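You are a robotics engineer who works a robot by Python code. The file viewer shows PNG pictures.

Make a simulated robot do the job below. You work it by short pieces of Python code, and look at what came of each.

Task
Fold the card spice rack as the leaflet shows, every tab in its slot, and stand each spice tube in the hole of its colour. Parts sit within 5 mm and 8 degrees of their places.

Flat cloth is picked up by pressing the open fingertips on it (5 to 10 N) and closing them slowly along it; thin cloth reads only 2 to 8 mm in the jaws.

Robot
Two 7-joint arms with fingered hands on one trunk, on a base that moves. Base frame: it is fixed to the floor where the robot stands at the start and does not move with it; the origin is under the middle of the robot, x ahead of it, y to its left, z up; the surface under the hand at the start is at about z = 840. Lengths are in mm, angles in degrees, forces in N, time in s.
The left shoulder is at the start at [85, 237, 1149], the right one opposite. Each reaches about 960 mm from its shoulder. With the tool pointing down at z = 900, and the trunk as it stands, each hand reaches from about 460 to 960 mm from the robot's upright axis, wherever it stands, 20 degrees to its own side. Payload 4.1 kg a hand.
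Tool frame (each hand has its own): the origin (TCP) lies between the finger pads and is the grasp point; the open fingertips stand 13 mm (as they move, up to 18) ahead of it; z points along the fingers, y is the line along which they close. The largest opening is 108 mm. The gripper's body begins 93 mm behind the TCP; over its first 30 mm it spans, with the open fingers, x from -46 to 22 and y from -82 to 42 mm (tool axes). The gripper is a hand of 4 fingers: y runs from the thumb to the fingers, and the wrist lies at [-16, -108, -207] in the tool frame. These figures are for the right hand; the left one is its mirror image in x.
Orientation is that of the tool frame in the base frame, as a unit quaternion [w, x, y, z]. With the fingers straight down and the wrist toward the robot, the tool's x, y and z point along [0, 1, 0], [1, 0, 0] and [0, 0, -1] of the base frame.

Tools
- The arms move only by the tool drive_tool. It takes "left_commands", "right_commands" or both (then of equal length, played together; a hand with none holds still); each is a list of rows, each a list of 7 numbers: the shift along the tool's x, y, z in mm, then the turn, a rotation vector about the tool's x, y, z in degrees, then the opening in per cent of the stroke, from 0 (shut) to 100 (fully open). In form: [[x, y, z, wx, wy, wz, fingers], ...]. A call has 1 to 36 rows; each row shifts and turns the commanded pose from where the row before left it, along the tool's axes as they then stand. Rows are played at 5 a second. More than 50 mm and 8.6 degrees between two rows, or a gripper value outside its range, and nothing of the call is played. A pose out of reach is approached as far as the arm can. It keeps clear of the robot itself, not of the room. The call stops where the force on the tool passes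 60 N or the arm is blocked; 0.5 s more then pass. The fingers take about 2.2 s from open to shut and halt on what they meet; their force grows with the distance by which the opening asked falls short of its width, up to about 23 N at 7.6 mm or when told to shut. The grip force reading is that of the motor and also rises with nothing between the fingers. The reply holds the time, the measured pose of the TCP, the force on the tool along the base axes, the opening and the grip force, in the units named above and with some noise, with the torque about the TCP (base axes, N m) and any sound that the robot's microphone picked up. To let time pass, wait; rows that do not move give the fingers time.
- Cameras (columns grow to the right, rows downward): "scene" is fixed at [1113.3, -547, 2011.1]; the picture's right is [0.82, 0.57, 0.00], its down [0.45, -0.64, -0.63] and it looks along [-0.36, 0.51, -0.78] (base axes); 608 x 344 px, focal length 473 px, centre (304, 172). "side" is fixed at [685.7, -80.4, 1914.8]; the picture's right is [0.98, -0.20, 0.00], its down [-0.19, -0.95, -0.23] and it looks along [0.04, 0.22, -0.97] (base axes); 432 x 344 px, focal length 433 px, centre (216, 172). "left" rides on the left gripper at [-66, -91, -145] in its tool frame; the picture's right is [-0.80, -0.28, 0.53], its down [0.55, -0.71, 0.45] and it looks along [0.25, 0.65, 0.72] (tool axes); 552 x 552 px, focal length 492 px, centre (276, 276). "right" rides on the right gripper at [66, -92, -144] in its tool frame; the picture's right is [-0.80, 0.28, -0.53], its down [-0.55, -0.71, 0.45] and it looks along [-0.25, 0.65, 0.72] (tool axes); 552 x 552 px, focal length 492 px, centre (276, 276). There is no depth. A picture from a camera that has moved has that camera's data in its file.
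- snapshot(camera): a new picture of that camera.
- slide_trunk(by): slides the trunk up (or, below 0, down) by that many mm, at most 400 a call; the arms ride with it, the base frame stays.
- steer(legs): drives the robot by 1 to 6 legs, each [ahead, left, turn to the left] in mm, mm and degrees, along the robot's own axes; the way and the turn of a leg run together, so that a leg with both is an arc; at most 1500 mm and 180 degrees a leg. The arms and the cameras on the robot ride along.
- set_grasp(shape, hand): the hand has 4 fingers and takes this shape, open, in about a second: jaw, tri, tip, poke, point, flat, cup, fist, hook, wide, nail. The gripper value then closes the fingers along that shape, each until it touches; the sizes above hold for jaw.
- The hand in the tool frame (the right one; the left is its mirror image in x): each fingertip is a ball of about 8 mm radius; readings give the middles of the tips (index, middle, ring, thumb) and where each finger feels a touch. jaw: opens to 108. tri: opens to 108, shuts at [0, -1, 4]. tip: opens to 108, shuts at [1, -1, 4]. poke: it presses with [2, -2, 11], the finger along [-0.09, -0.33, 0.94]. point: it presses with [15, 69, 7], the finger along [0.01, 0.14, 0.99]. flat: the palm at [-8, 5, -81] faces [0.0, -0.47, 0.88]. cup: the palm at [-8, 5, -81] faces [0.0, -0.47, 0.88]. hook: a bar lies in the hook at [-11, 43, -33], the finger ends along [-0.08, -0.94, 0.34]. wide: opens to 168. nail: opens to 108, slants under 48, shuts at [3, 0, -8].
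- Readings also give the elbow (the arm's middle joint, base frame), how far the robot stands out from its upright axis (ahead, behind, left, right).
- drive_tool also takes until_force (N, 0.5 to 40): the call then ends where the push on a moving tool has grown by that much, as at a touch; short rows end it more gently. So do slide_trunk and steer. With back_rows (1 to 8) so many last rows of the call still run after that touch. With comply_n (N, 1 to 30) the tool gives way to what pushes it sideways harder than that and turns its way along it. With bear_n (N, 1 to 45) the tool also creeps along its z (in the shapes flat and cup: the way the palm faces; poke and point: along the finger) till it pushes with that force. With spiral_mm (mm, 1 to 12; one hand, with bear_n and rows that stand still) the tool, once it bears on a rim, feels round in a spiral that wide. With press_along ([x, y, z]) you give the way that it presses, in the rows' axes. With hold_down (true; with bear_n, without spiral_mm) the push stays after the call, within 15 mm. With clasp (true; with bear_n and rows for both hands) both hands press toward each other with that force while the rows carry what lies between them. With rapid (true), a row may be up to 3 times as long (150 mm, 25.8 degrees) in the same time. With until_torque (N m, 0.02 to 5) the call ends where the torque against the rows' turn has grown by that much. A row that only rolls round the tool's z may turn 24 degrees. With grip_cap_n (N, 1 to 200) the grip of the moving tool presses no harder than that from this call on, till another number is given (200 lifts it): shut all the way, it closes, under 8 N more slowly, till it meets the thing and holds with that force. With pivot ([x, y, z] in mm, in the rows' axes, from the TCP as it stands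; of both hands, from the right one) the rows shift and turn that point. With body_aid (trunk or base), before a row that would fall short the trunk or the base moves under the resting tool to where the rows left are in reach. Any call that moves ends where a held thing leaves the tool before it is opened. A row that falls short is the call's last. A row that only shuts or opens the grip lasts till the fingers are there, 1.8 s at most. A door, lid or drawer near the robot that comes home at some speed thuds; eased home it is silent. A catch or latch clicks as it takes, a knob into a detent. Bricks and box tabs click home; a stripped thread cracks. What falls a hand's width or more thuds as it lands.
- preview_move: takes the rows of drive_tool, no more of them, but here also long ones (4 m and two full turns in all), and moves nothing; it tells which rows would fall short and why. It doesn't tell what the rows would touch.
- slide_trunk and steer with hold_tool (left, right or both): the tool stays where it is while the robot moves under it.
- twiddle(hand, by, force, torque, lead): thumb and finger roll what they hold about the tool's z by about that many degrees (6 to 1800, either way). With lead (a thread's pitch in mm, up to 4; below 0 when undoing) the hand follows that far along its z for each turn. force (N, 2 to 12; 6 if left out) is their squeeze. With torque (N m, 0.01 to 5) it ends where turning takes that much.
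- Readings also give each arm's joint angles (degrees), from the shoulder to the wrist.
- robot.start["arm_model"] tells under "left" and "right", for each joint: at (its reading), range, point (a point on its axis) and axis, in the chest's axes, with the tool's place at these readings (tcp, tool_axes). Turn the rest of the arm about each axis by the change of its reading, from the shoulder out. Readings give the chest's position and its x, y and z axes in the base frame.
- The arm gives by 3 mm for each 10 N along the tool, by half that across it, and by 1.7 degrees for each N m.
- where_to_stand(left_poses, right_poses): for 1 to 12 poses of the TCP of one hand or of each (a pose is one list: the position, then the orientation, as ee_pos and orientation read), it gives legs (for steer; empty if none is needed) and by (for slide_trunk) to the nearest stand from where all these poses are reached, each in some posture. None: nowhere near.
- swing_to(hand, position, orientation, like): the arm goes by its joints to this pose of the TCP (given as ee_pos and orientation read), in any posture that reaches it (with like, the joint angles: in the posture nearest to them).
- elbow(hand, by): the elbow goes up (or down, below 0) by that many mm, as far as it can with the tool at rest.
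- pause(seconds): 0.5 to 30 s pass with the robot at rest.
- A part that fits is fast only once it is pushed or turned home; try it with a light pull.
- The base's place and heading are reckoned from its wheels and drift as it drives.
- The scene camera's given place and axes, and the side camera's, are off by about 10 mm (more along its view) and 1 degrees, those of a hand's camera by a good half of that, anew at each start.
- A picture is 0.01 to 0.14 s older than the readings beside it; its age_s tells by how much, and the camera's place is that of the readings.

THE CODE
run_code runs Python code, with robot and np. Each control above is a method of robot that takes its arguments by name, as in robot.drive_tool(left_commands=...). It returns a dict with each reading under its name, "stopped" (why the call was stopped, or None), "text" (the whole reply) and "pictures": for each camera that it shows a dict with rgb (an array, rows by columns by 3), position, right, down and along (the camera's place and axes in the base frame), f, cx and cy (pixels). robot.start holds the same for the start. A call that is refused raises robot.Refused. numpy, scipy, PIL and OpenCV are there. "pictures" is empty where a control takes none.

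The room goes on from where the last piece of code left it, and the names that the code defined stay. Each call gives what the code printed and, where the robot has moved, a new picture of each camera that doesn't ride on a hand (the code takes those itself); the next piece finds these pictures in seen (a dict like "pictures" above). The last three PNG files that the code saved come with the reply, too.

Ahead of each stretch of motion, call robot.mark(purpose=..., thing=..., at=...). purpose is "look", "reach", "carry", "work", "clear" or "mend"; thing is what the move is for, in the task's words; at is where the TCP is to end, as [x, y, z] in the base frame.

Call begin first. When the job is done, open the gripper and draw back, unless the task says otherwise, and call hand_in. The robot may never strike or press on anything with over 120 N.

Request:
begin()

```text
The code runs in /workdir/runs/start0.
time_s: 0.0
left_ee_pos: [581.2, 341.2, 1074.0]
left_orientation: [0.0, 0.707, 0.707, -0.002]
left_ft_force: [-0.5, 0.0, -0.1]
left_wrist_torque: [-0.03, -0.02, -0.04]
left_width: 107.8
left_grip_force: 0.0
left_shape: jaw
left_fingertips: [[-8.4, 61.4, 3.9], [9.5, 60.7, 3.3], [28.4, 62.4, 0.2], [7.1, -60.7, 1.5]]
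left_joint angles: [44.4, 69.8, -15.3, 129.2, 66.1, -98.2, 54.0]
left_elbow: [273.2, 567.7, 1095.9]
right_ee_pos: [668.9, -164.4, 1054.3]
right_orientation: [-0.001, 0.707, 0.708, 0.0]
right_ft_force: [0.5, -0.5, 0.2]
right_wrist_torque: [-0.01, -0.02, -0.02]
right_width: 107.7
right_grip_force: 0.1
right_shape: jaw
right_fingertips: [[8.8, 60.6, 3.7], [-10.3, 62.0, 4.2], [-27.9, 62.0, 0.2], [-6.4, -61.6, 1.9]]
right_joint angles: [74.8, 55.0, -44.3, 96.8, -118.4, 90.3, -129.7]
right_elbow: [404.4, -460.9, 1163.1]
trunk travel left (down, up): [-650.0, 290.0]
robot x, y, heading: [-1.0, 1.3, -0.1]
stands out: [750.0, 289.0, 649.0, 541.0]
chest position: [5.6, 1.1, 1143.3]
chest axes: [[1.0, 0.0, -0.0042], [0.0, 1.0, -0.0006], [0.0042, 0.0006, 1.0]]
at 0 s; pictures: scene, side
```

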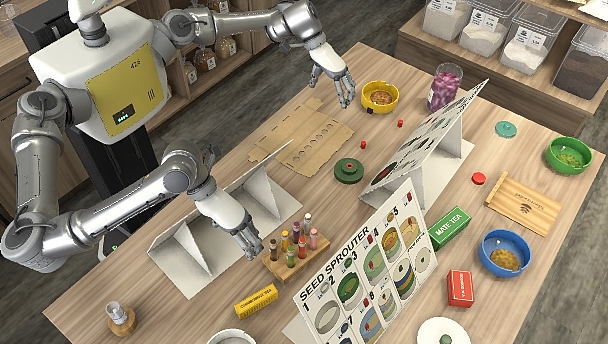

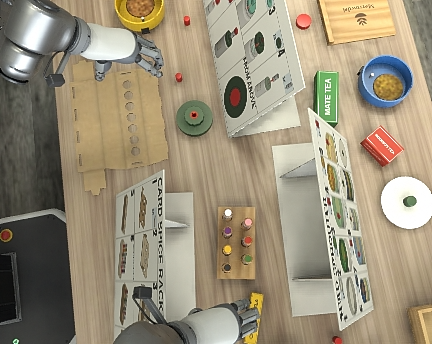

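```python
import numpy as np, cv2
from PIL import Image
print(robot.start.keys())
P={}
for c in ['scene','side','left','right']:
    r=robot.snapshot(camera=c)
    P[c]=r['pictures'][c]
    p=P[c]
    print(c,{k:(v if k!='rgb' else v.shape) for k,v in p.items()})
def save(name,rgb,s=1,box=None):
    im=Image.fromarray(rgb)
    if box: im=im.crop(box)
    im=im.resize((int(im.width*s),int(im.height*s)),Image.LANCZOS)
    im.save(name)
save('side.png',P['side']['rgb'],3)
save('left.png',P['left']['rgb'],2)
save('right.png',P['right']['rgb'],2)
print(robot.start['arm_model'])
```

```text
dict_keys(['stopped', 'text', 'time_s', 'left_ee_pos', 'left_orientation', 'left_ft_force', 'left_wrist_torque', 'left_width', 'left_grip_force', 'left_shape', 'left_fingertips', 'left_joint angles', 'left_elbow', 'right_ee_pos', 'right_orientation', 'right_ft_force', 'right_wrist_torque', 'right_width', 'right_grip_force', 'right_shape', 'right_fingertips', 'right_joint angles', 'right_elbow', 'trunk travel left (down, up)', 'robot x, y, heading', 'stands out', 'chest position', 'chest axes', 'pictures', 'arm_model'])
scene {'position': array([1113.3, -547. , 2011.1]), 'right': array([0.8188, 0.5741, 0.    ]), 'down': array([ 0.4469, -0.6374, -0.6277]), 'along': array([-0.3604,  0.5139, -0.7785]), 'f': 472.6, 'cx': 304.0, 'cy': 172.0, 'age_s': 0.097, 'rgb': (344, 608, 3)}
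side {'position': array([ 685.7,  -80.4, 1914.8]), 'right': array([ 0.9801, -0.1983,  0.    ]), 'down': array([-0.1932, -0.955 , -0.2253]), 'along': array([ 0.0447,  0.2208, -0.9743]), 'f': 433.4, 'cx': 216.0, 'cy': 172.0, 'age_s': 0.091, 'rgb': (344, 432, 3)}
left {'position': array([ 490.5,  275.3, 1220.4]), 'right': array([-0.2839, -0.7982, -0.5312]), 'down': array([-0.7075,  0.5484, -0.4458]), 'along': array([ 0.6472,  0.2493, -0.7204]), 'f': 492.0, 'cx': 276.0, 'cy': 276.0, 'age_s': 0.089, 'rgb': (552, 552, 3)}
right {'position': array([ 576.7,  -99.4, 1198.8]), 'right': array([ 0.2848, -0.797 ,  0.5327]), 'down': array([-0.7063, -0.5501, -0.4455]), 'along': array([ 0.6481, -0.2494, -0.7196]), 'f': 492.0, 'cx': 276.0, 'cy': 276.0, 'age_s': 0.096, 'rgb': (552, 552, 3)}
{'left': {'at': [44.36, 69.75, -15.34, 129.24, 66.1, -98.18, 53.97], 'range': [[-66.0, 170.0], [-23.0, 147.0], [-147.0, 147.0], [2.0, 144.0], [-164.0, 164.0], [-115.0, 115.0], [-172.0, 172.0]], 'point': [[65.2, 165.0, 0.7], [80.4, 236.7, 6.7], [129.3, 338.6, -13.8], [269.7, 566.6, -47.1], [336.6, 497.6, 6.9], [463.1, 356.3, 143.6], [496.5, 356.3, 99.8]], 'axis': [[0.0012, -0.9552, -0.2961], [0.7122, -0.207, 0.6708], [-0.4257, -0.8871, 0.1782], [0.3499, -0.343, -0.8717], [-0.3769, 0.8003, -0.4663], [-0.6423, -0.5886, -0.491], [-0.607, -0.0006, 0.7947]], 'slides': [False, False, False, False, False, False, False], 'tcp': [572.6, 340.2, -62.7], 'tool_axes': [[-0.0007, 1.0, 0.0002], [1.0, 0.0006, 0.0065], [0.0065, 0.0003, -1.0]]}, 'right': {'at': [74.83, 55.01, -44.28, 96.83, -118.43, 90.26, -129.67], 'range': [[-66.0, 170.0], [-23.0, 147.0], [-147.0, 147.0], [2.0, 144.0], [-164.0, 164.0], [-115.0, 115.0], [-172.0, 172.0]], 'point': [[65.2, -166.4, 0.5], [86.2, -235.2, 15.9], [173.7, -309.5, 14.3], [397.0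, -460.9, 23.1], [476.4, -397.2, 65.6], [549.6, -182.8, 123.1], [583.0, -182.8, 79.4]], 'axis': [[-0.0012, -0.9555, 0.2949], [-0.2578, -0.2847, -0.9233], [0.7625, -0.6468, -0.0135], [-0.2449, -0.3078, 0.9194], [0.504, 0.7697, 0.3919], [-0.6118, 0.6384, -0.467], [0.6074, 0.0009, -0.7944]], 'slides': [False, False, False, False, False, False, False], 'tcp': [659.3, -166.4, -83.1], 'tool_axes': [[-0.0005, 1.0, 0.0007], [1.0, 0.0005, 0.007], [0.007, 0.0007, -1.0]]}}
at 0 s; pictures: side.png, left.png, right.png
```

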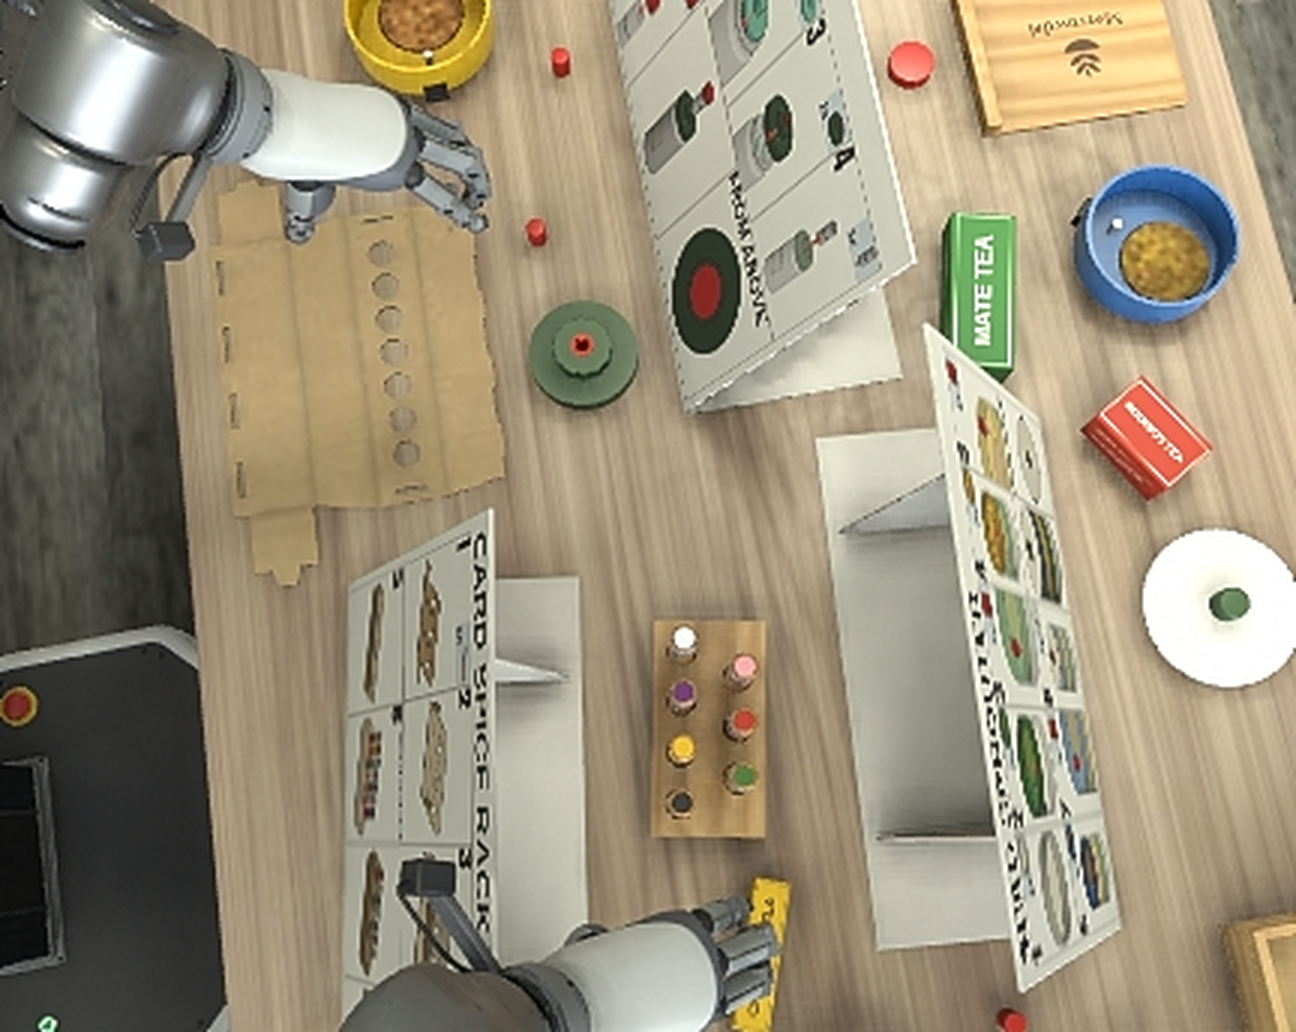

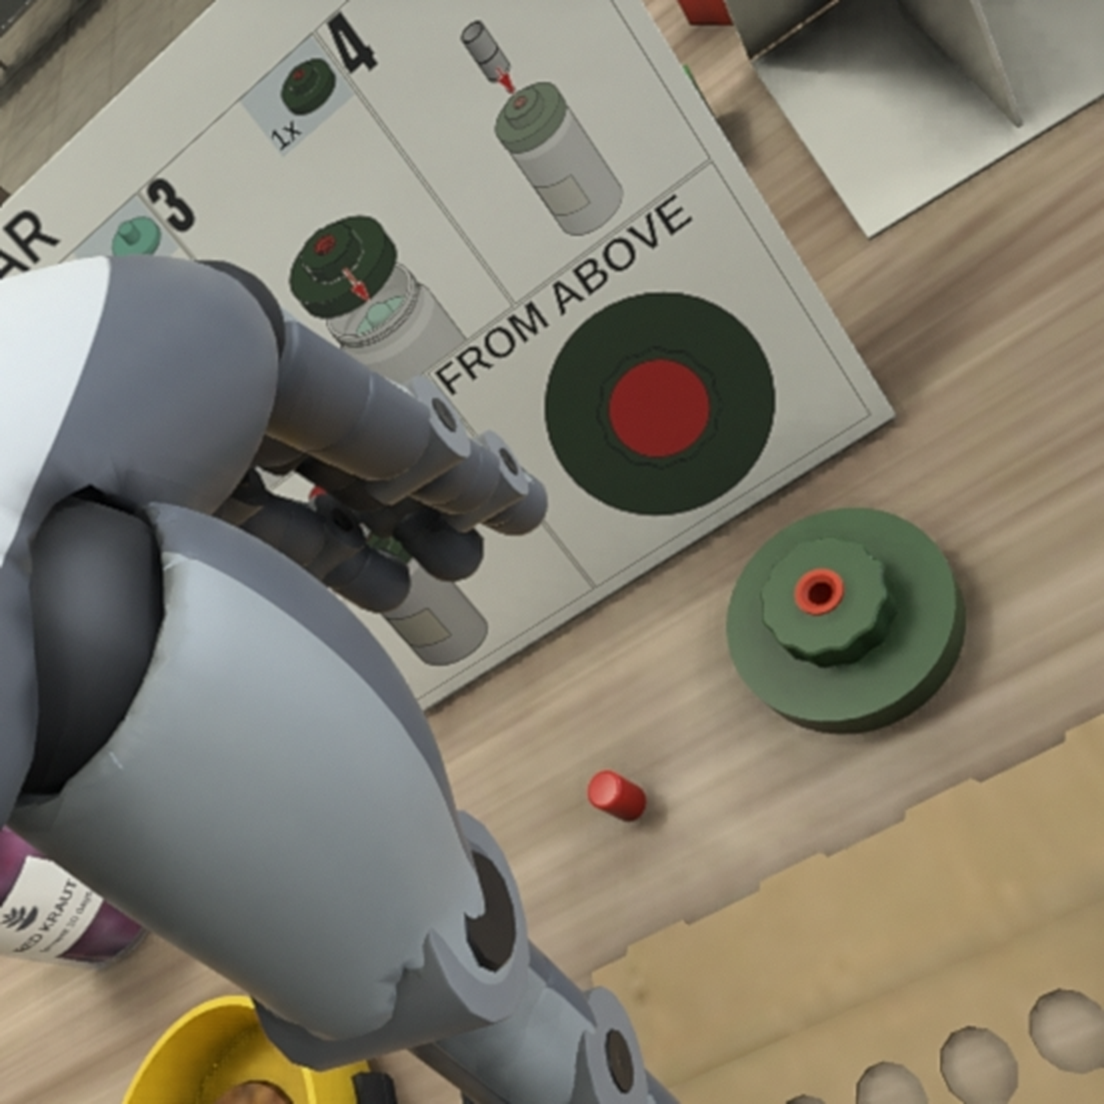

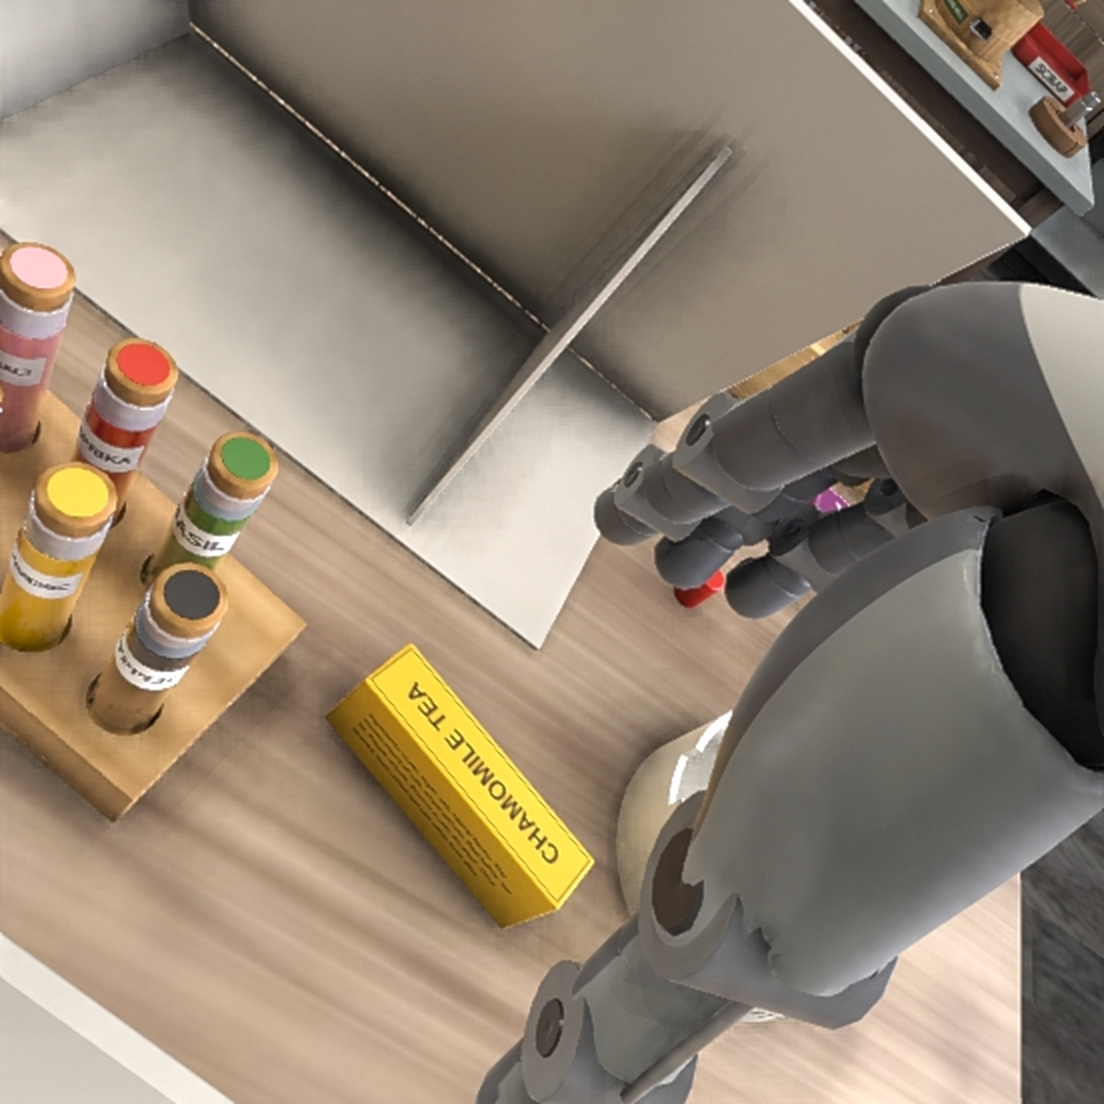

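```python
def ray(p,u,v):
    d=p['along']+p['right']*(u-p['cx'])/p['f']+p['down']*(v-p['cy'])/p['f']
    return d/np.linalg.norm(d)
def onz(p,u,v,z):
    d=ray(p,u,v); t=(z-p['position'][2])/d[2]
    return p['position']+t*d
def proj(p,X):
    X=np.asarray(X,float)-p['position']
    z=X@p['along']
    return np.stack([p['cx']+p['f']*(X@p['right'])/z, p['cy']+p['f']*(X@p['down'])/z],-1)
def tri(obs):
    A=np.zeros((3,3));b=np.zeros(3)
    for p,u,v in obs:
        d=ray(p,u,v);M=np.eye(3)-np.outer(d,d);A+=M;b+=M@p['position']
    X=np.linalg.solve(A,b)
    return X,[np.round(proj(p,X)-[u,v],1) for p,u,v in obs]
def avg(cam,n=8):
    ps=[robot.snapshot(camera=cam)['pictures'][cam] for i in range(n)]
    p=dict(ps[-1]); p['rgb']=np.clip(np.mean([q['rgb'].astype(float) for q in ps],0),0,255).astype(np.uint8)
    for k in ['position','right','down','along']: p[k]=np.mean([q[k] for q in ps],0)
    return p
S0=avg('side');C0=avg('scene')
save('scene.png',C0['rgb'],4,(120,60,420,330))
save('side1.png',S0['rgb'],6,(50,40,220,210))
im=Image.fromarray(S0['rgb']).crop((100,160,200,344)).rotate(90,expand=True); im=im.resize((im.width*8,im.height*10),Image.LANCZOS); im.save('side2.png')
for n,(u,v) in dict(bl1=(214/3,245/3),bl2=(234/3,517/3),bl3=(506/3,477/3),bl4=(476/3,225/3),lf1=(350/3,585/3),lf2=(580/3,577/3),hold1=(654/3,620/3),edge1=(160/3,290/3),edge2=(228/3,1000/3)).items():
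    print(n,onz(S0,u,v,840).round())
```

```text
bl1 [405. 483. 840.]
bl2 [391. 232. 840.]
bl3 [623. 221. 840.]
bl4 [637. 456. 840.]
lf1 [478. 155. 840.]
lf2 [669. 123. 840.]
hold1 [722.  75. 840.]
edge1 [353. 450. 840.]
edge2 [ 336. -152.  840.]
at 0 s; pictures: scene.png, side1.png, side2.png
```

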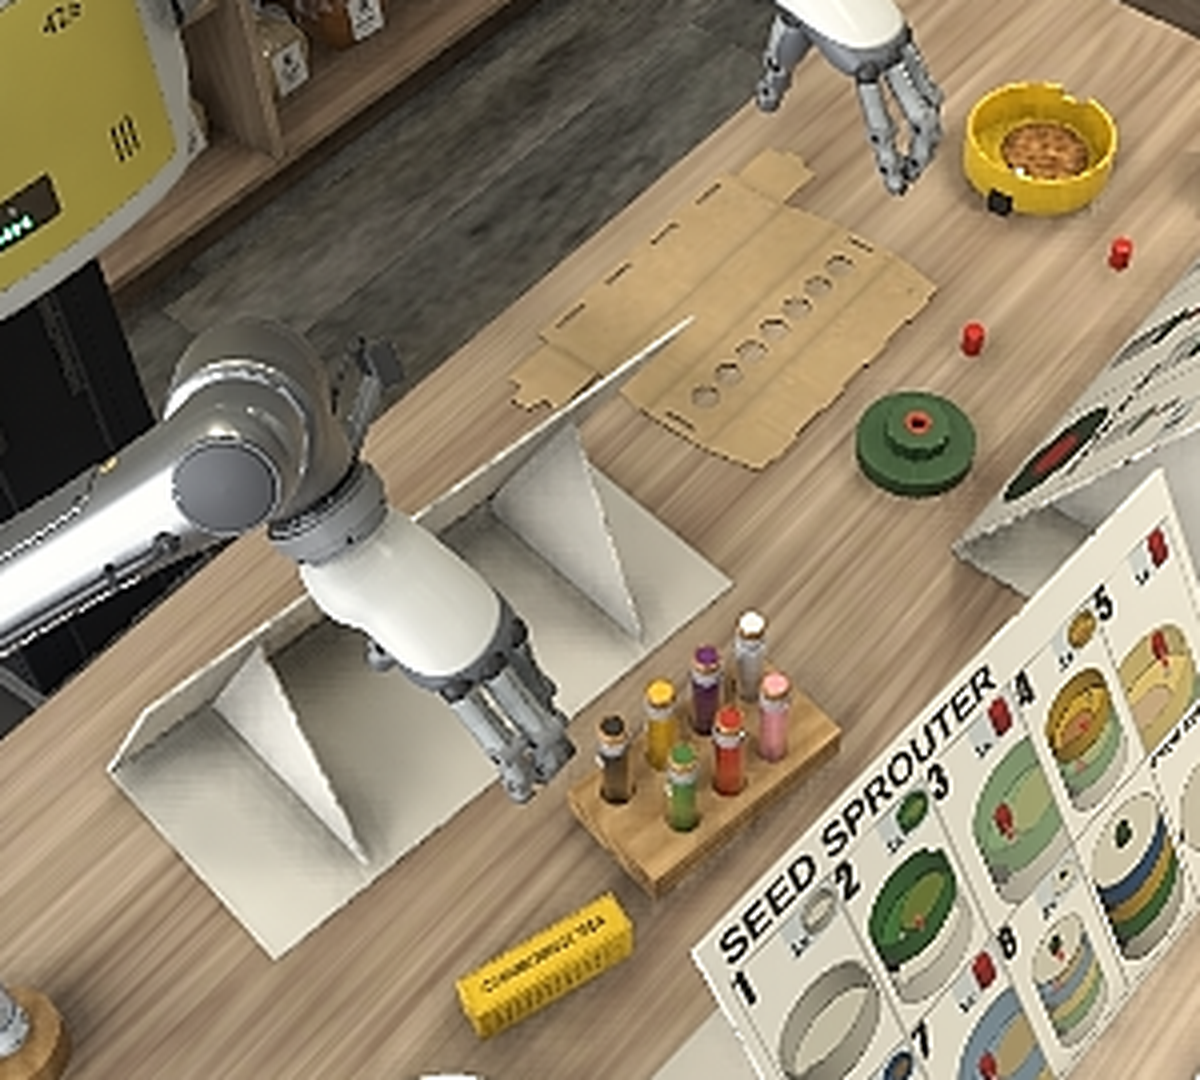

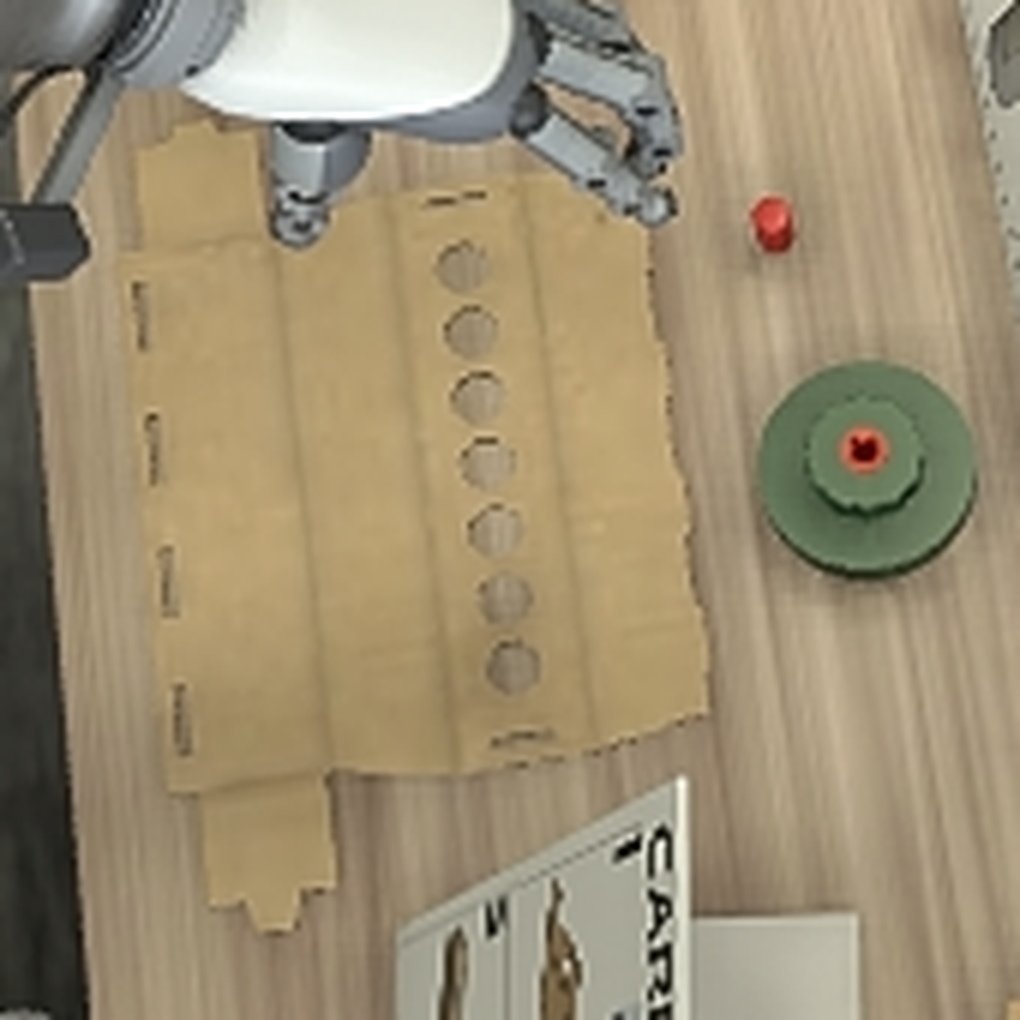

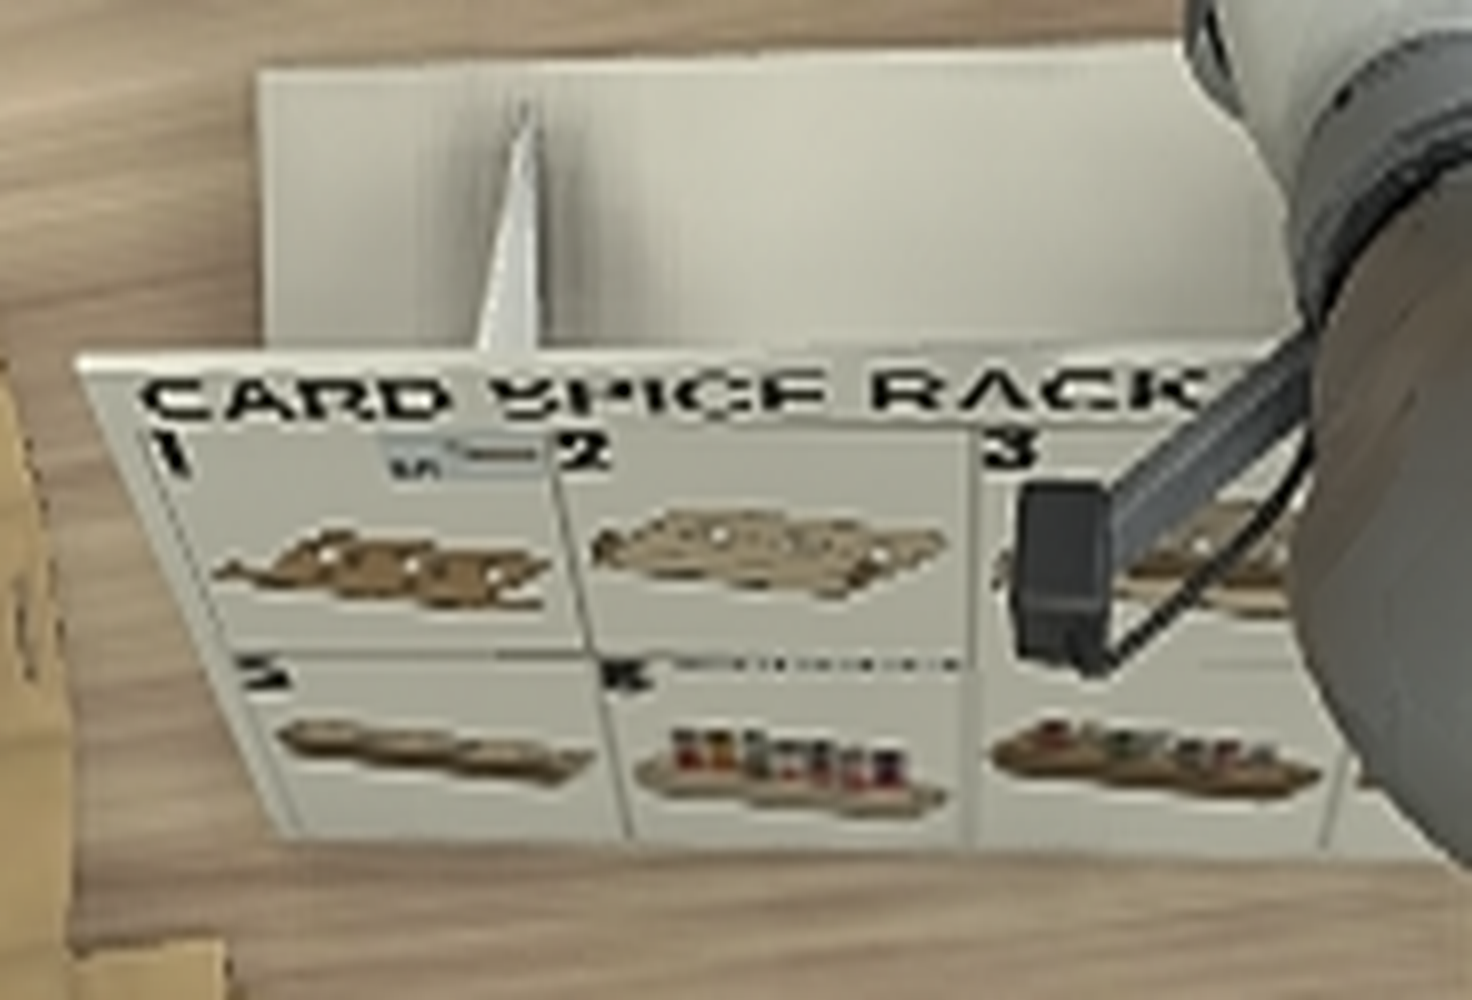

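```python
def sc(u,v): return (C0,120+u/4,60+v/4)
def sd(u,v): return (S0,u/3,v/3)
def sd1(u,v): return (S0,50+u/6,40+v/6)
for n,o in dict(leaf_top=[sc(694,317),sd1(682,776)],leaf_back=[sc(733,582),sd1(858,913)],cap=[sc(918,424),sd1(864,451)],
   blank_far_right=[sc(761,468),sd1(708,715)],blank_near_right=[sc(540,335),sd1(168,793)],hole7=[sc(705,396),sd1(513,667)],hole1=[sc(842,265),sd1(463,266)],
   white=[sc(752,623),sd(683,638)],black=[sc(611,725),sd(680,802)],green=[sc(682,755),sd(742,776)],pink=[sc(776,682),sd(744,666)],
   red=[sc(731,716),sd(742,720)],yellow=[sc(661,690),sd(681,747)],purple=[sc(707,655),sd(683,692)],
   seedtop=[sc(1162,468),sd(926,325)],seedtop2=[sc(693,951),sd(1022,990)]).items():
    X,e=tri(o); print(n,X.round(1),e)
print(onz(*sc(108,769),840),onz(*sc(275,960),840),onz(*sd(350,585),840))
save('scene.png',C0['rgb'],2.5)
```

```text
leaf_top [ 621.7  119.  1121. ] [array([ 2.6, -0.6]), array([-2.1,  3.1])]
leaf_back [661.3 110.9 867.5] [array([ 3.3, -0.7]), array([-2.3,  3.5])]
cap [701.9 297.2 894.6] [array([ 2.6, -0.9]), array([-1.7,  3. ])]
blank_far_right [617.8 206.  872. ] [array([ 2.4, -0.6]), array([-1.7,  2.6])]
blank_near_right [392.6 217.6 870. ] [array([ 2.6, -0.3]), array([-2.2,  2.9])]
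hole7 [540.9 241.6 871.5] [array([ 2.7, -0.6]), array([-2.,  3.])]
hole1 [549.6 423.9 872.4] [array([ 2. , -0.7]), array([-1.4,  2.4])]
white [729.9  33.  968. ] [array([ 3.2, -0.7]), array([-2.2,  3.4])]
black [702.8 -82.1 969.6] [array([ 3.9, -0.6]), array([-2.6,  4.1])]
green [750.5 -72.6 966.5] [array([ 3.7, -0.7]), array([-2.4,  3.7])]
pink [769.    3.9 969.3] [array([ 3.3, -0.7]), array([-2.2,  3.5])]
red [759.5 -33.4 968.6] [array([ 3.3, -0.7]), array([-2.2,  3.4])]
yellow [712.2 -43.7 969.2] [array([ 3.4, -0.6]), array([-2.3,  3.5])]
purple [721.5  -5.8 971. ] [array([ 3.4, -0.7]), array([-2.3,  3.5])]
seedtop [ 921.2  185.3 1115.4] [array([ 2.3, -1. ]), array([-1.6,  2.8])]
seedtop2 [ 873.1 -226.4 1114.7] [array([ 4.5, -0.8]), array([-2.7,  4.6])]
[ 376.93782633 -262.59312469  840.        ] [ 571.23226816 -298.50526205  840.        ] [478.43805331 154.52202782 840.        ]
at 0 s; pictures: scene.png
```

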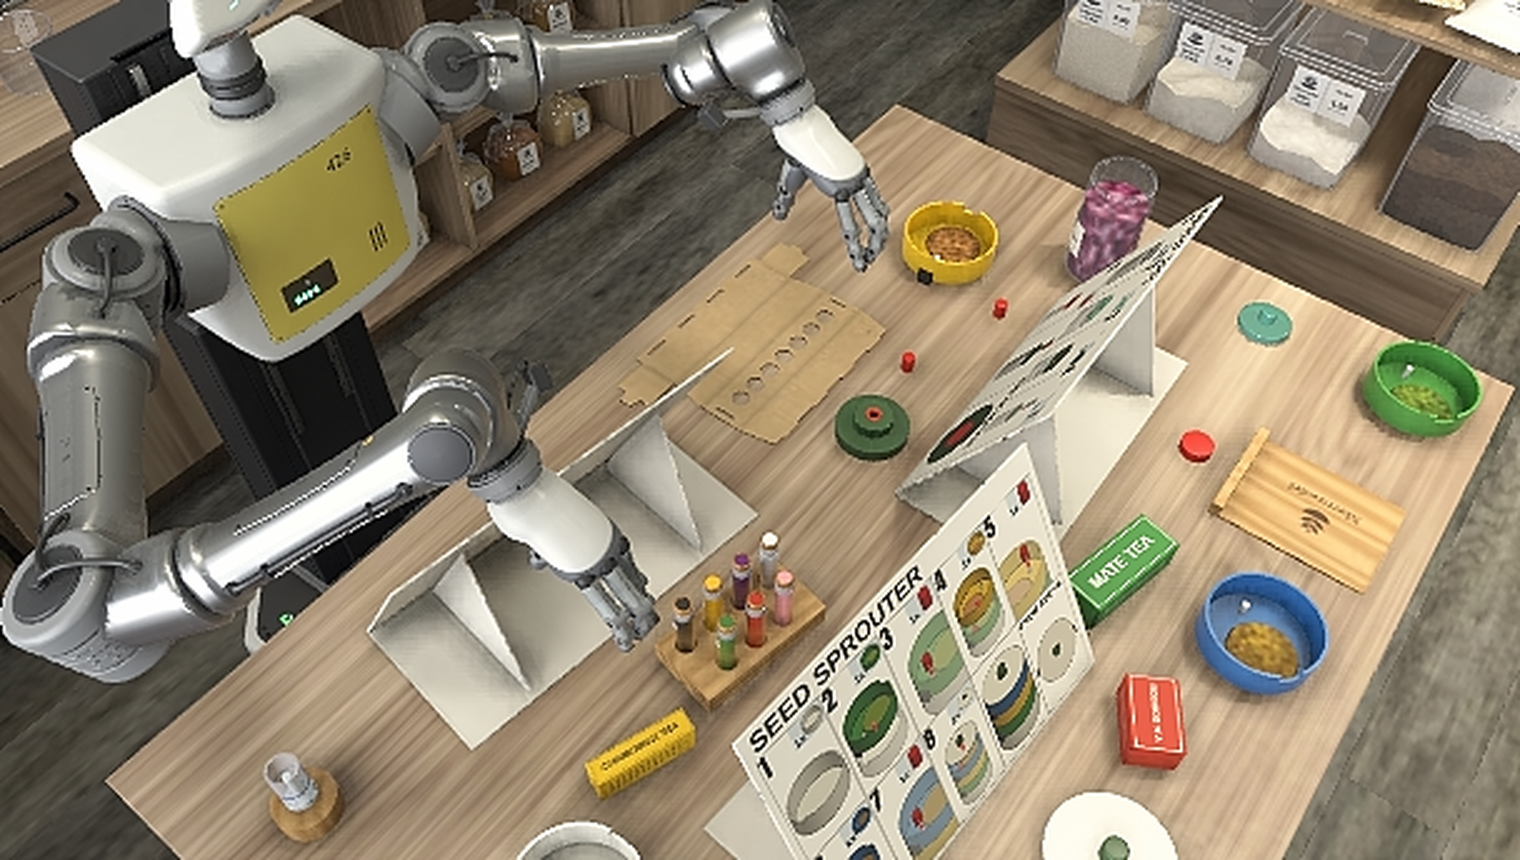

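```python
from scipy.spatial.transform import Rotation as Rot
from scipy.optimize import least_squares
from PIL import ImageDraw
def q2R(q): return Rot.from_quat([q[1],q[2],q[3],q[0]]).as_matrix()
def R2q(R):
    x,y,z,w=Rot.from_matrix(R).as_quat(); return [w,x,y,z]
def crop(p,box,s,pts=None,step=10):
    im=Image.fromarray(p['rgb']).crop(box); im=im.resize((im.width*s,im.height*s),Image.BICUBIC)
    d=ImageDraw.Draw(im)
    for u in range((box[0]//step+1)*step,box[2],step):
        x=(u-box[0])*s; d.line([x,0,x,8],fill=(255,0,0)); d.text((x+2,8),str(u),fill=(255,0,0))
    for v in range((box[1]//step+1)*step,box[3],step):
        y=(v-box[1])*s; d.line([0,y,8,y],fill=(255,0,0)); d.text((10,y-5),str(v),fill=(255,0,0))
    if pts is not None:
        for X in pts:
            u,v=proj(p,X); x=(u-box[0])*s;y=(v-box[1])*s
            d.line([x-5,y,x+5,y],fill=(0,255,255));d.line([x,y-5,x,y+5],fill=(0,255,255))
    return im
def tips(r,h):
    R=q2R(r[h+'_orientation']); return np.array(r[h+'_ee_pos'])+np.array(r[h+'_fingertips'])@R.T
st=robot.start
T=np.vstack([tips(st,'left'),tips(st,'right')]); print(T.round(1))
a=crop(C0,(300,60,370,120),10,T); b=crop(C0,(200,215,280,275),10,T); c=crop(S0,(85,30,175,90),8,T); d=crop(S0,(185,285,275,344),8,T)
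W=Image.new('RGB',(1520,1100)); W.paste(a,(0,0));W.paste(b,(710,0));W.paste(c,(0,610));W.paste(d,(730,610)); W.save('a.png')
L0=avg('left');R0=avg('right')
crop(L0,(0,0,552,552),2,T[:4],50).save('b.png');crop(R0,(0,0,552,552),2,T[4:],50).save('c.png')
for u,v in [(215,440),(325,325),(500,205),(640,135)]: print(onz(C0,u/2.5,v/2.5,0).round())
```

```text
[[ 642.6  332.8 1070. ]
 [ 641.9  350.7 1070.5]
 [ 643.6  369.6 1073.5]
 [ 520.5  348.3 1072.7]
 [ 729.5 -155.5 1050.5]
 [ 730.9 -174.6 1050. ]
 [ 730.9 -192.2 1054. ]
 [ 607.3 -170.9 1052.5]]
[-771.   78.    0.]
[-839.  452.    0.]
[-796. 1006.    0.]
[-682. 1441.    0.]
at 0 s; pictures: a.png, b.png, c.png
```

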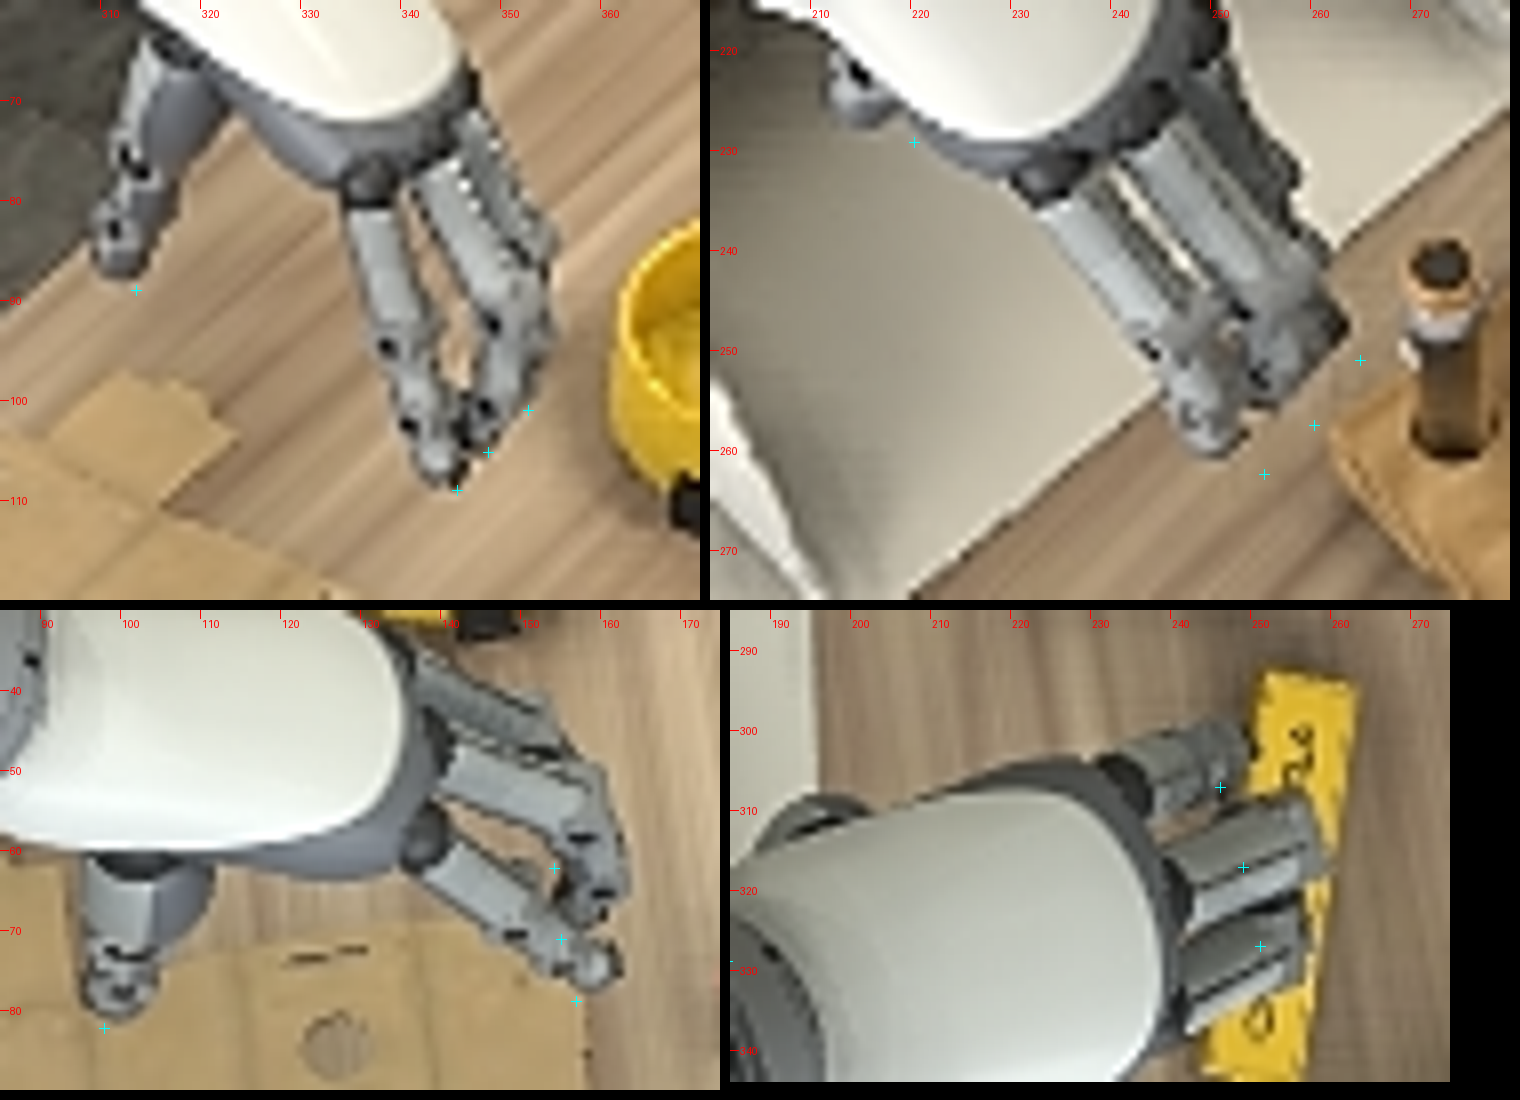

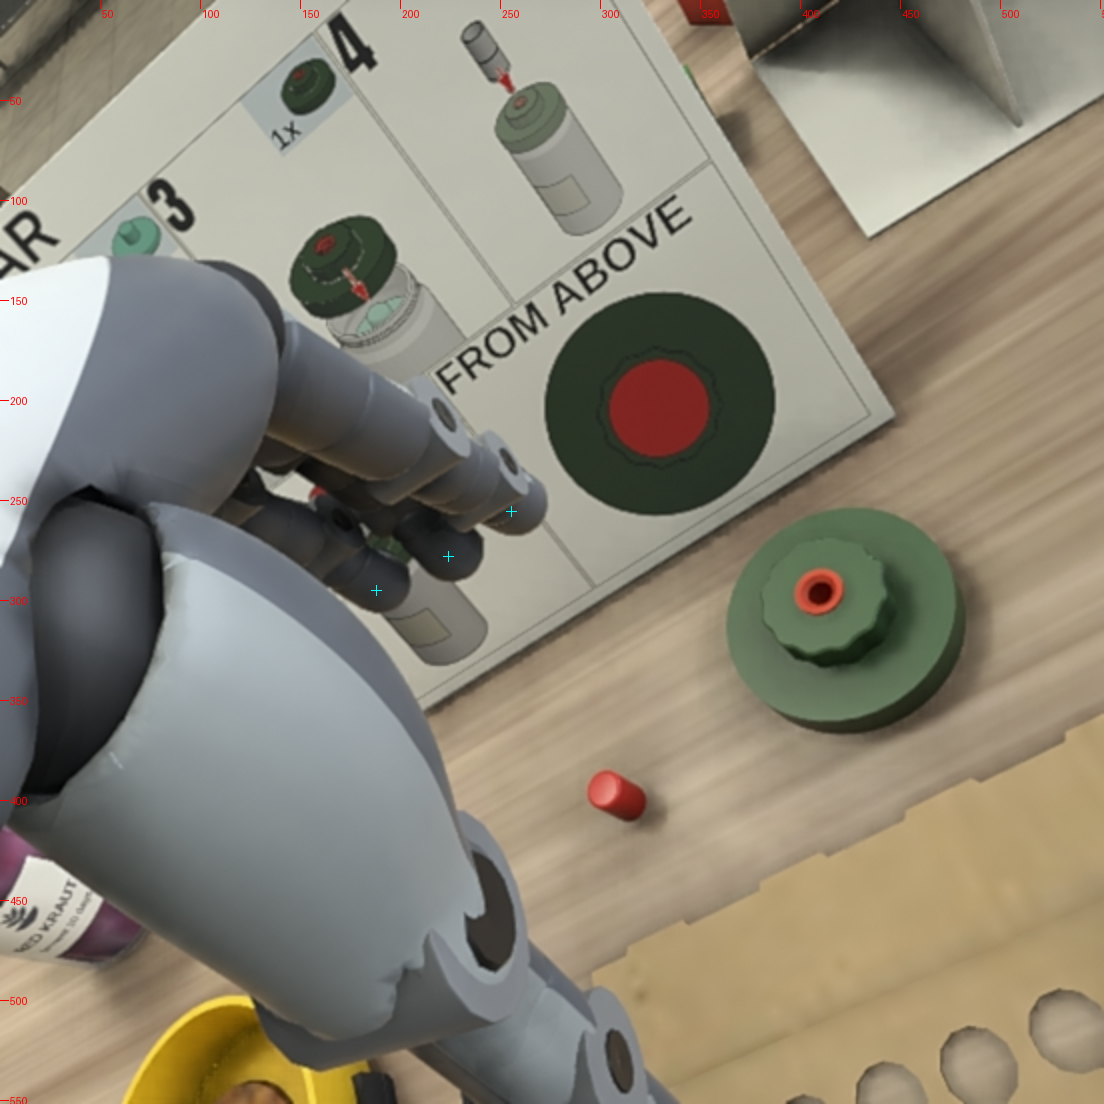

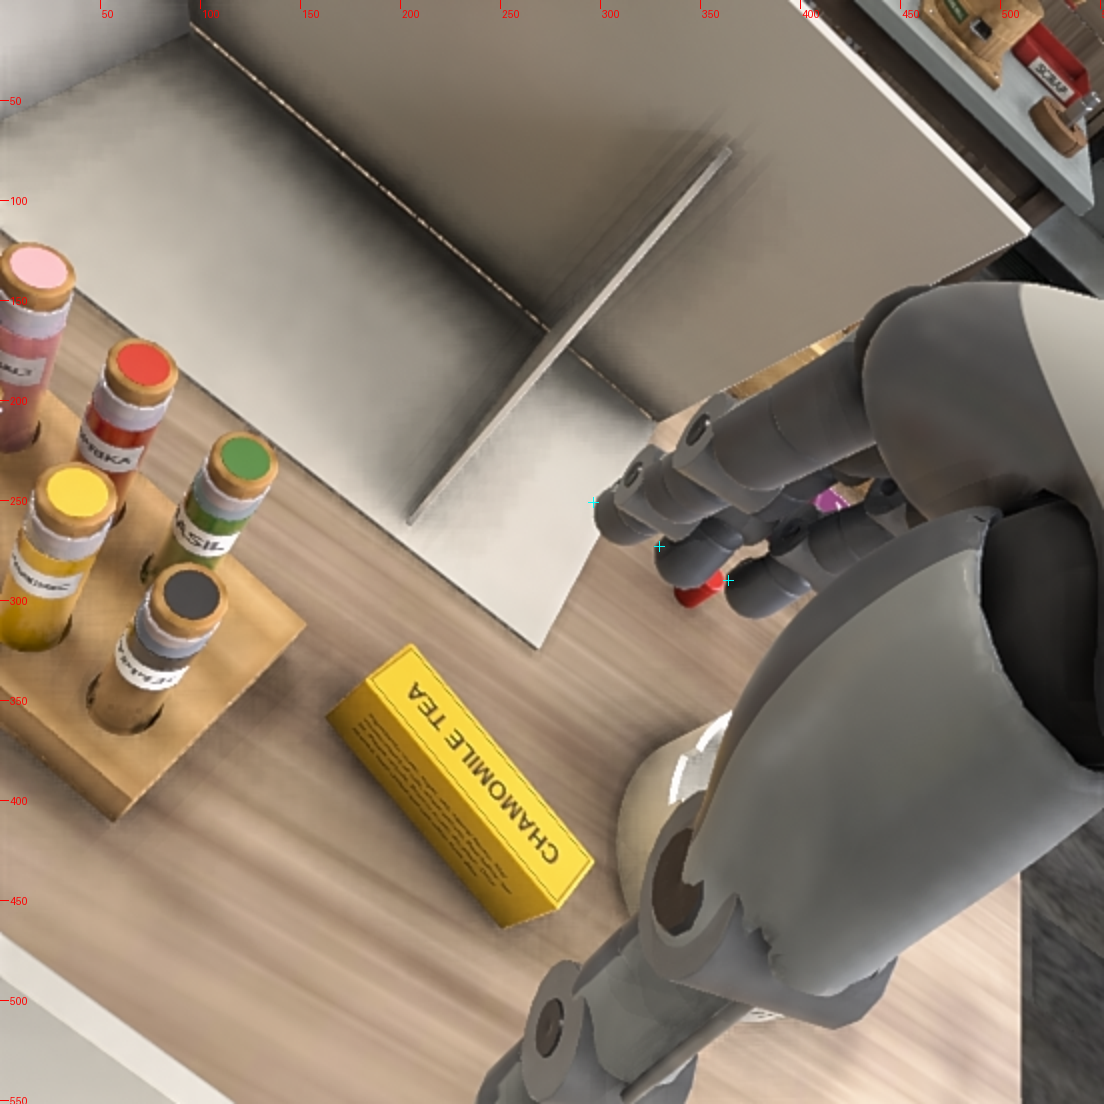

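```python
CAL={c:np.zeros(6) for c in ['scene','side','left','right']}
def camR(p):
    M=np.stack([p['right'],p['down'],p['along']],1); U,_,Vt=np.linalg.svd(M); return U@Vt
def corr(p,c=None,cal=None):
    c=c or p['cam']; x=(cal or CAL)[c]
    if 'raw' in p: p=p['raw']
    R=camR(p); q=dict(p); q['raw']=p; q['cam']=c
    q['position']=p['position']+R@x[:3]
    R2=R@Rot.from_rotvec(np.radians(x[3:])).as_matrix()
    q['right'],q['down'],q['along']=R2.T
    return q
for p,c in [(C0,'scene'),(S0,'side'),(L0,'left'),(R0,'right')]: p['cam']=c
def lc(u,v): return (L0,u/2,v/2)
def rc(u,v): return (R0,u/2,v/2)
def s25(u,v): return (C0,u/2.5,v/2.5)
OBS=dict(
 leaf_top=[sc(694,317),sd1(682,776)],leaf_back=[sc(733,582),sd1(858,913)],cap=[sc(918,424),sd1(864,451),lc(819,591)],
 peg=[sc(973,331),sd1(771,212),lc(606,790)],
 bfr=[sc(761,468),sd1(708,715)],bnr=[sc(540,335),sd1(168,793)],hole7=[sc(705,396),sd1(513,667)],hole1=[sc(842,265),sd1(463,266)],
 hole3=[sc(797,307),sd1(478,397),lc(979,1065)],hole4=[sc(775,329),sd1(487,463),lc(1069,1030)],
 bfl=[sc(936,290),lc(592,972)],
 white=[sc(752,623),sd(683,638)],black=[sc(611,725),sd(680,802),rc(191,594)],green=[sc(682,755),sd(742,776),rc(245,459)],pink=[sc(776,682),sd(744,666),rc(39,267)],
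 red=[sc(731,716),sd(742,720),rc(143,363)],yellow=[sc(661,690),sd(681,747),rc(78,492)],purple=[sc(707,655),sd(683,692)],
 seedtop=[sc(1162,468),sd(926,325)],seedtop2=[sc(693,951),sd(1022,990),rc(1030,233)],
 jarleaf=[sc(951,549),sd(688,412),lc(895,418)],seedbase1=[sd(817,438),lc(869,238)],seedbase2=[sd(878,949),rc(539,649),s25(705,830)],
 strut1=[sd(840,532),lc(1019,125)],strut2=[sd(878,838),rc(410,523)],
 hc1=[sd(766,837),rc(306,625),sc(655,881)],hc2=[sd(651,836),rc(128,796),sc(568,792)],
 tea1=[sd(790,881),rc(412,645),sc(633,927)],
)
ONT=['leaf_back','bfr','bnr','hole7','hole1','hole3','hole4','bfl','seedbase1','seedbase2']
KNOWN=[(T[0],(C0,343.8,106.0)),(T[3],(C0,312,85.2)),(T[6],(C0,250.2,258.0)),(T[7],(C0,215,225)),(T[0],(S0,159.3,74.7)),(T[3],(S0,99.6,78)),
 (T[0],lc(516,503)),(T[1],lc(451,549)),(T[2],lc(379,582)),(T[4],rc(624,516)),(T[5],rc(684,558)),(T[6],rc(756,588))]
def BA(verbose=True,ztab=(842,6)):
    global CAL,PT
    cams=list(CAL); names=list(OBS)
    X0=[tri([(corr(p),u,v) for p,u,v in OBS[n]])[0] for n in names]
    x0=np.concatenate([CAL[c] for c in cams]+[[ztab[0]]]+X0)
    def res(x):
        cal={c:x[6*i:6*i+6] for i,c in enumerate(cams)}; zt=x[24]; r=[]
        cache={}
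        def cp(p):
            if id(p) not in cache: cache[id(p)]=corr(p,cal=cal)
            return cache[id(p)]
        for c in cams:
            s=np.array([8,8,14,.8,.8,.8]) if c in('scene','side') else np.array([4,4,6,.5,.5,.5])
            r+=list(cal[c]/s)
        r.append((zt-ztab[0])/ztab[1])
        for i,n in enumerate(names):
            X=x[25+3*i:28+3*i]
            for p,u,v in OBS[n]:
                r+=list((proj(cp(p),X)-[u,v])/(0.5 if p['cam'] in('scene','side') else 1.2))
            if n in ONT: r.append((X[2]-zt)/1.5)
        for X,(p,u,v) in KNOWN: r+=list((proj(cp(p),X)-[u,v])/(0.8 if p['cam'] in('scene','side') else 3))
        return np.array(r)
    s=least_squares(res,x0,loss='soft_l1',f_scale=1.5)
    x=s.x; CAL={c:x[6*i:6*i+6] for i,c in enumerate(cams)}
    PT={n:x[25+3*i:28+3*i] for i,n in enumerate(names)}
    if verbose:
        for c in cams: print(c,CAL[c].round(2))
        print('zt',x[24],'cost',s.cost)
        for n in names: print(n,PT[n].round(1),[tuple(np.round(proj(corr(p),PT[n])-[u,v],1).tolist()) for p,u,v in OBS[n]])
        print([tuple(np.round(proj(corr(p),X)-[u,v],1).tolist()) for X,(p,u,v) in KNOWN])
BA()
```

```text
scene [ 6.68  0.04  6.43 -0.43  0.07 -0.9 ]
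side [-5.94 -5.51  0.85 -0.94  0.2  -0.24]
left [-1.17  5.67  7.87  0.82 -0.28  0.76]
right [-7.89 -0.31 -7.99  0.57  0.21 -0.13]
zt 850.0215200628642 cost 123.6589174495804
leaf_top [ 620.7  120.8 1101.8] [(0.1, -0.0), (-0.0, 0.0)]
leaf_back [663.5 109.3 850. ] [(0.2, -0.1), (-0.1, 0.2)]
cap [703.4 300.  875.4] [(0.5, -0.2), (0.0, -0.7), (2.8, -0.0)]
peg [683.9 416.7 867.1] [(0.7, -0.5), (0.0, -0.3), (2.6, -0.1)]
bfr [617.8 206.  850.3] [(-0.5, 0.3), (0.1, -0.5)]
bnr [390.6 215.5 849.6] [(-0.2, -0.5), (0.3, 0.1)]
hole7 [540.1 241.4 850. ] [(0.0, -0.0), (0.0, 0.0)]
hole1 [547.5 425.4 850. ] [(-0.3, 0.1), (0.1, -0.2)]
hole3 [544.2 343.8 853.6] [(-3.6, 2.8), (0.9, 6.7), (-4.4, 1.6)]
hole4 [542.2 314.2 854. ] [(-3.8, 2.4), (0.4, 6.5), (-3.8, 1.2)]
bfl [628.7 457.6 849.9] [(1.6, -1.4), (1.8, -0.0)]
white [732.7  31.6 953. ] [(-0.1, 0.0), (0.0, -0.1)]
black [706.6 -85.3 956.5] [(0.1, -0.1), (0.1, 0.4), (-0.3, -0.1)]
green [754.9 -75.3 955.1] [(-0.0, -0.2), (0.2, 0.0), (-0.1, 0.3)]
pink [772.3   2.6 954.6] [(-0.1, 0.1), (-0.1, -0.1), (0.1, -0.1)]
red [763.3 -36.  955.7] [(-0.4, 0.1), (0.2, -0.0), (-0.3, -0.2)]
yellow [715.6 -46.6 955.2] [(-0.3, 0.1), (0.2, 0.1), (-0.4, -0.3)]
purple [724.6  -7.7 956.2] [(-0.1, 0.0), (0.0, -0.0)]
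seedtop [ 923.6  187.  1103.7] [(-0.2, 0.1), (0.1, -0.2)]
seedtop2 [ 878.7 -228.4 1107.6] [(0.2, -0.1), (-0.0, 0.1), (0.1, 0.2)]
jarleaf [778.8 233.9 844.1] [(0.9, 0.3), (-1.1, -0.2), (0.5, -0.6)]
seedbase1 [882.5 188.  847.7] [(-0.7, 0.1), (-1.3, -2.1)]
seedbase2 [ 839.4 -226.1  848. ] [(0.1, -0.1), (1.2, -0.2), (-0.1, -0.4)]
strut1 [885.  103.9 844.3] [(-0.2, 0.6), (-1.3, -0.1)]
strut2 [ 859.1 -143.9  846.4] [(-0.0, -0.1), (0.1, 0.1)]
hc1 [ 768.3 -124.2  872.7] [(-0.4, -0.1), (0.2, -0.4), (0.0, 0.2)]
hc2 [ 681.7 -104.9  870.7] [(-0.0, -0.7), (1.0, 1.1), (0.4, -0.2)]
tea1 [ 779.  -160.9  883.7] [(-0.0, 0.6), (-0.8, -0.8), (-0.1, 0.0)]
[(0.3, -0.3), (0.2, -0.1), (0.1, 0.4), (0.7, -0.4), (-0.9, -1.0), (-0.4, -1.1), (1.7, -2.1), (2.2, -1.3), (0.9, 0.3), (-0.8, -0.1), (0.5, 0.0), (-2.2, 1.6)]
at 0 s; pictures: none, as the robot has not moved
```

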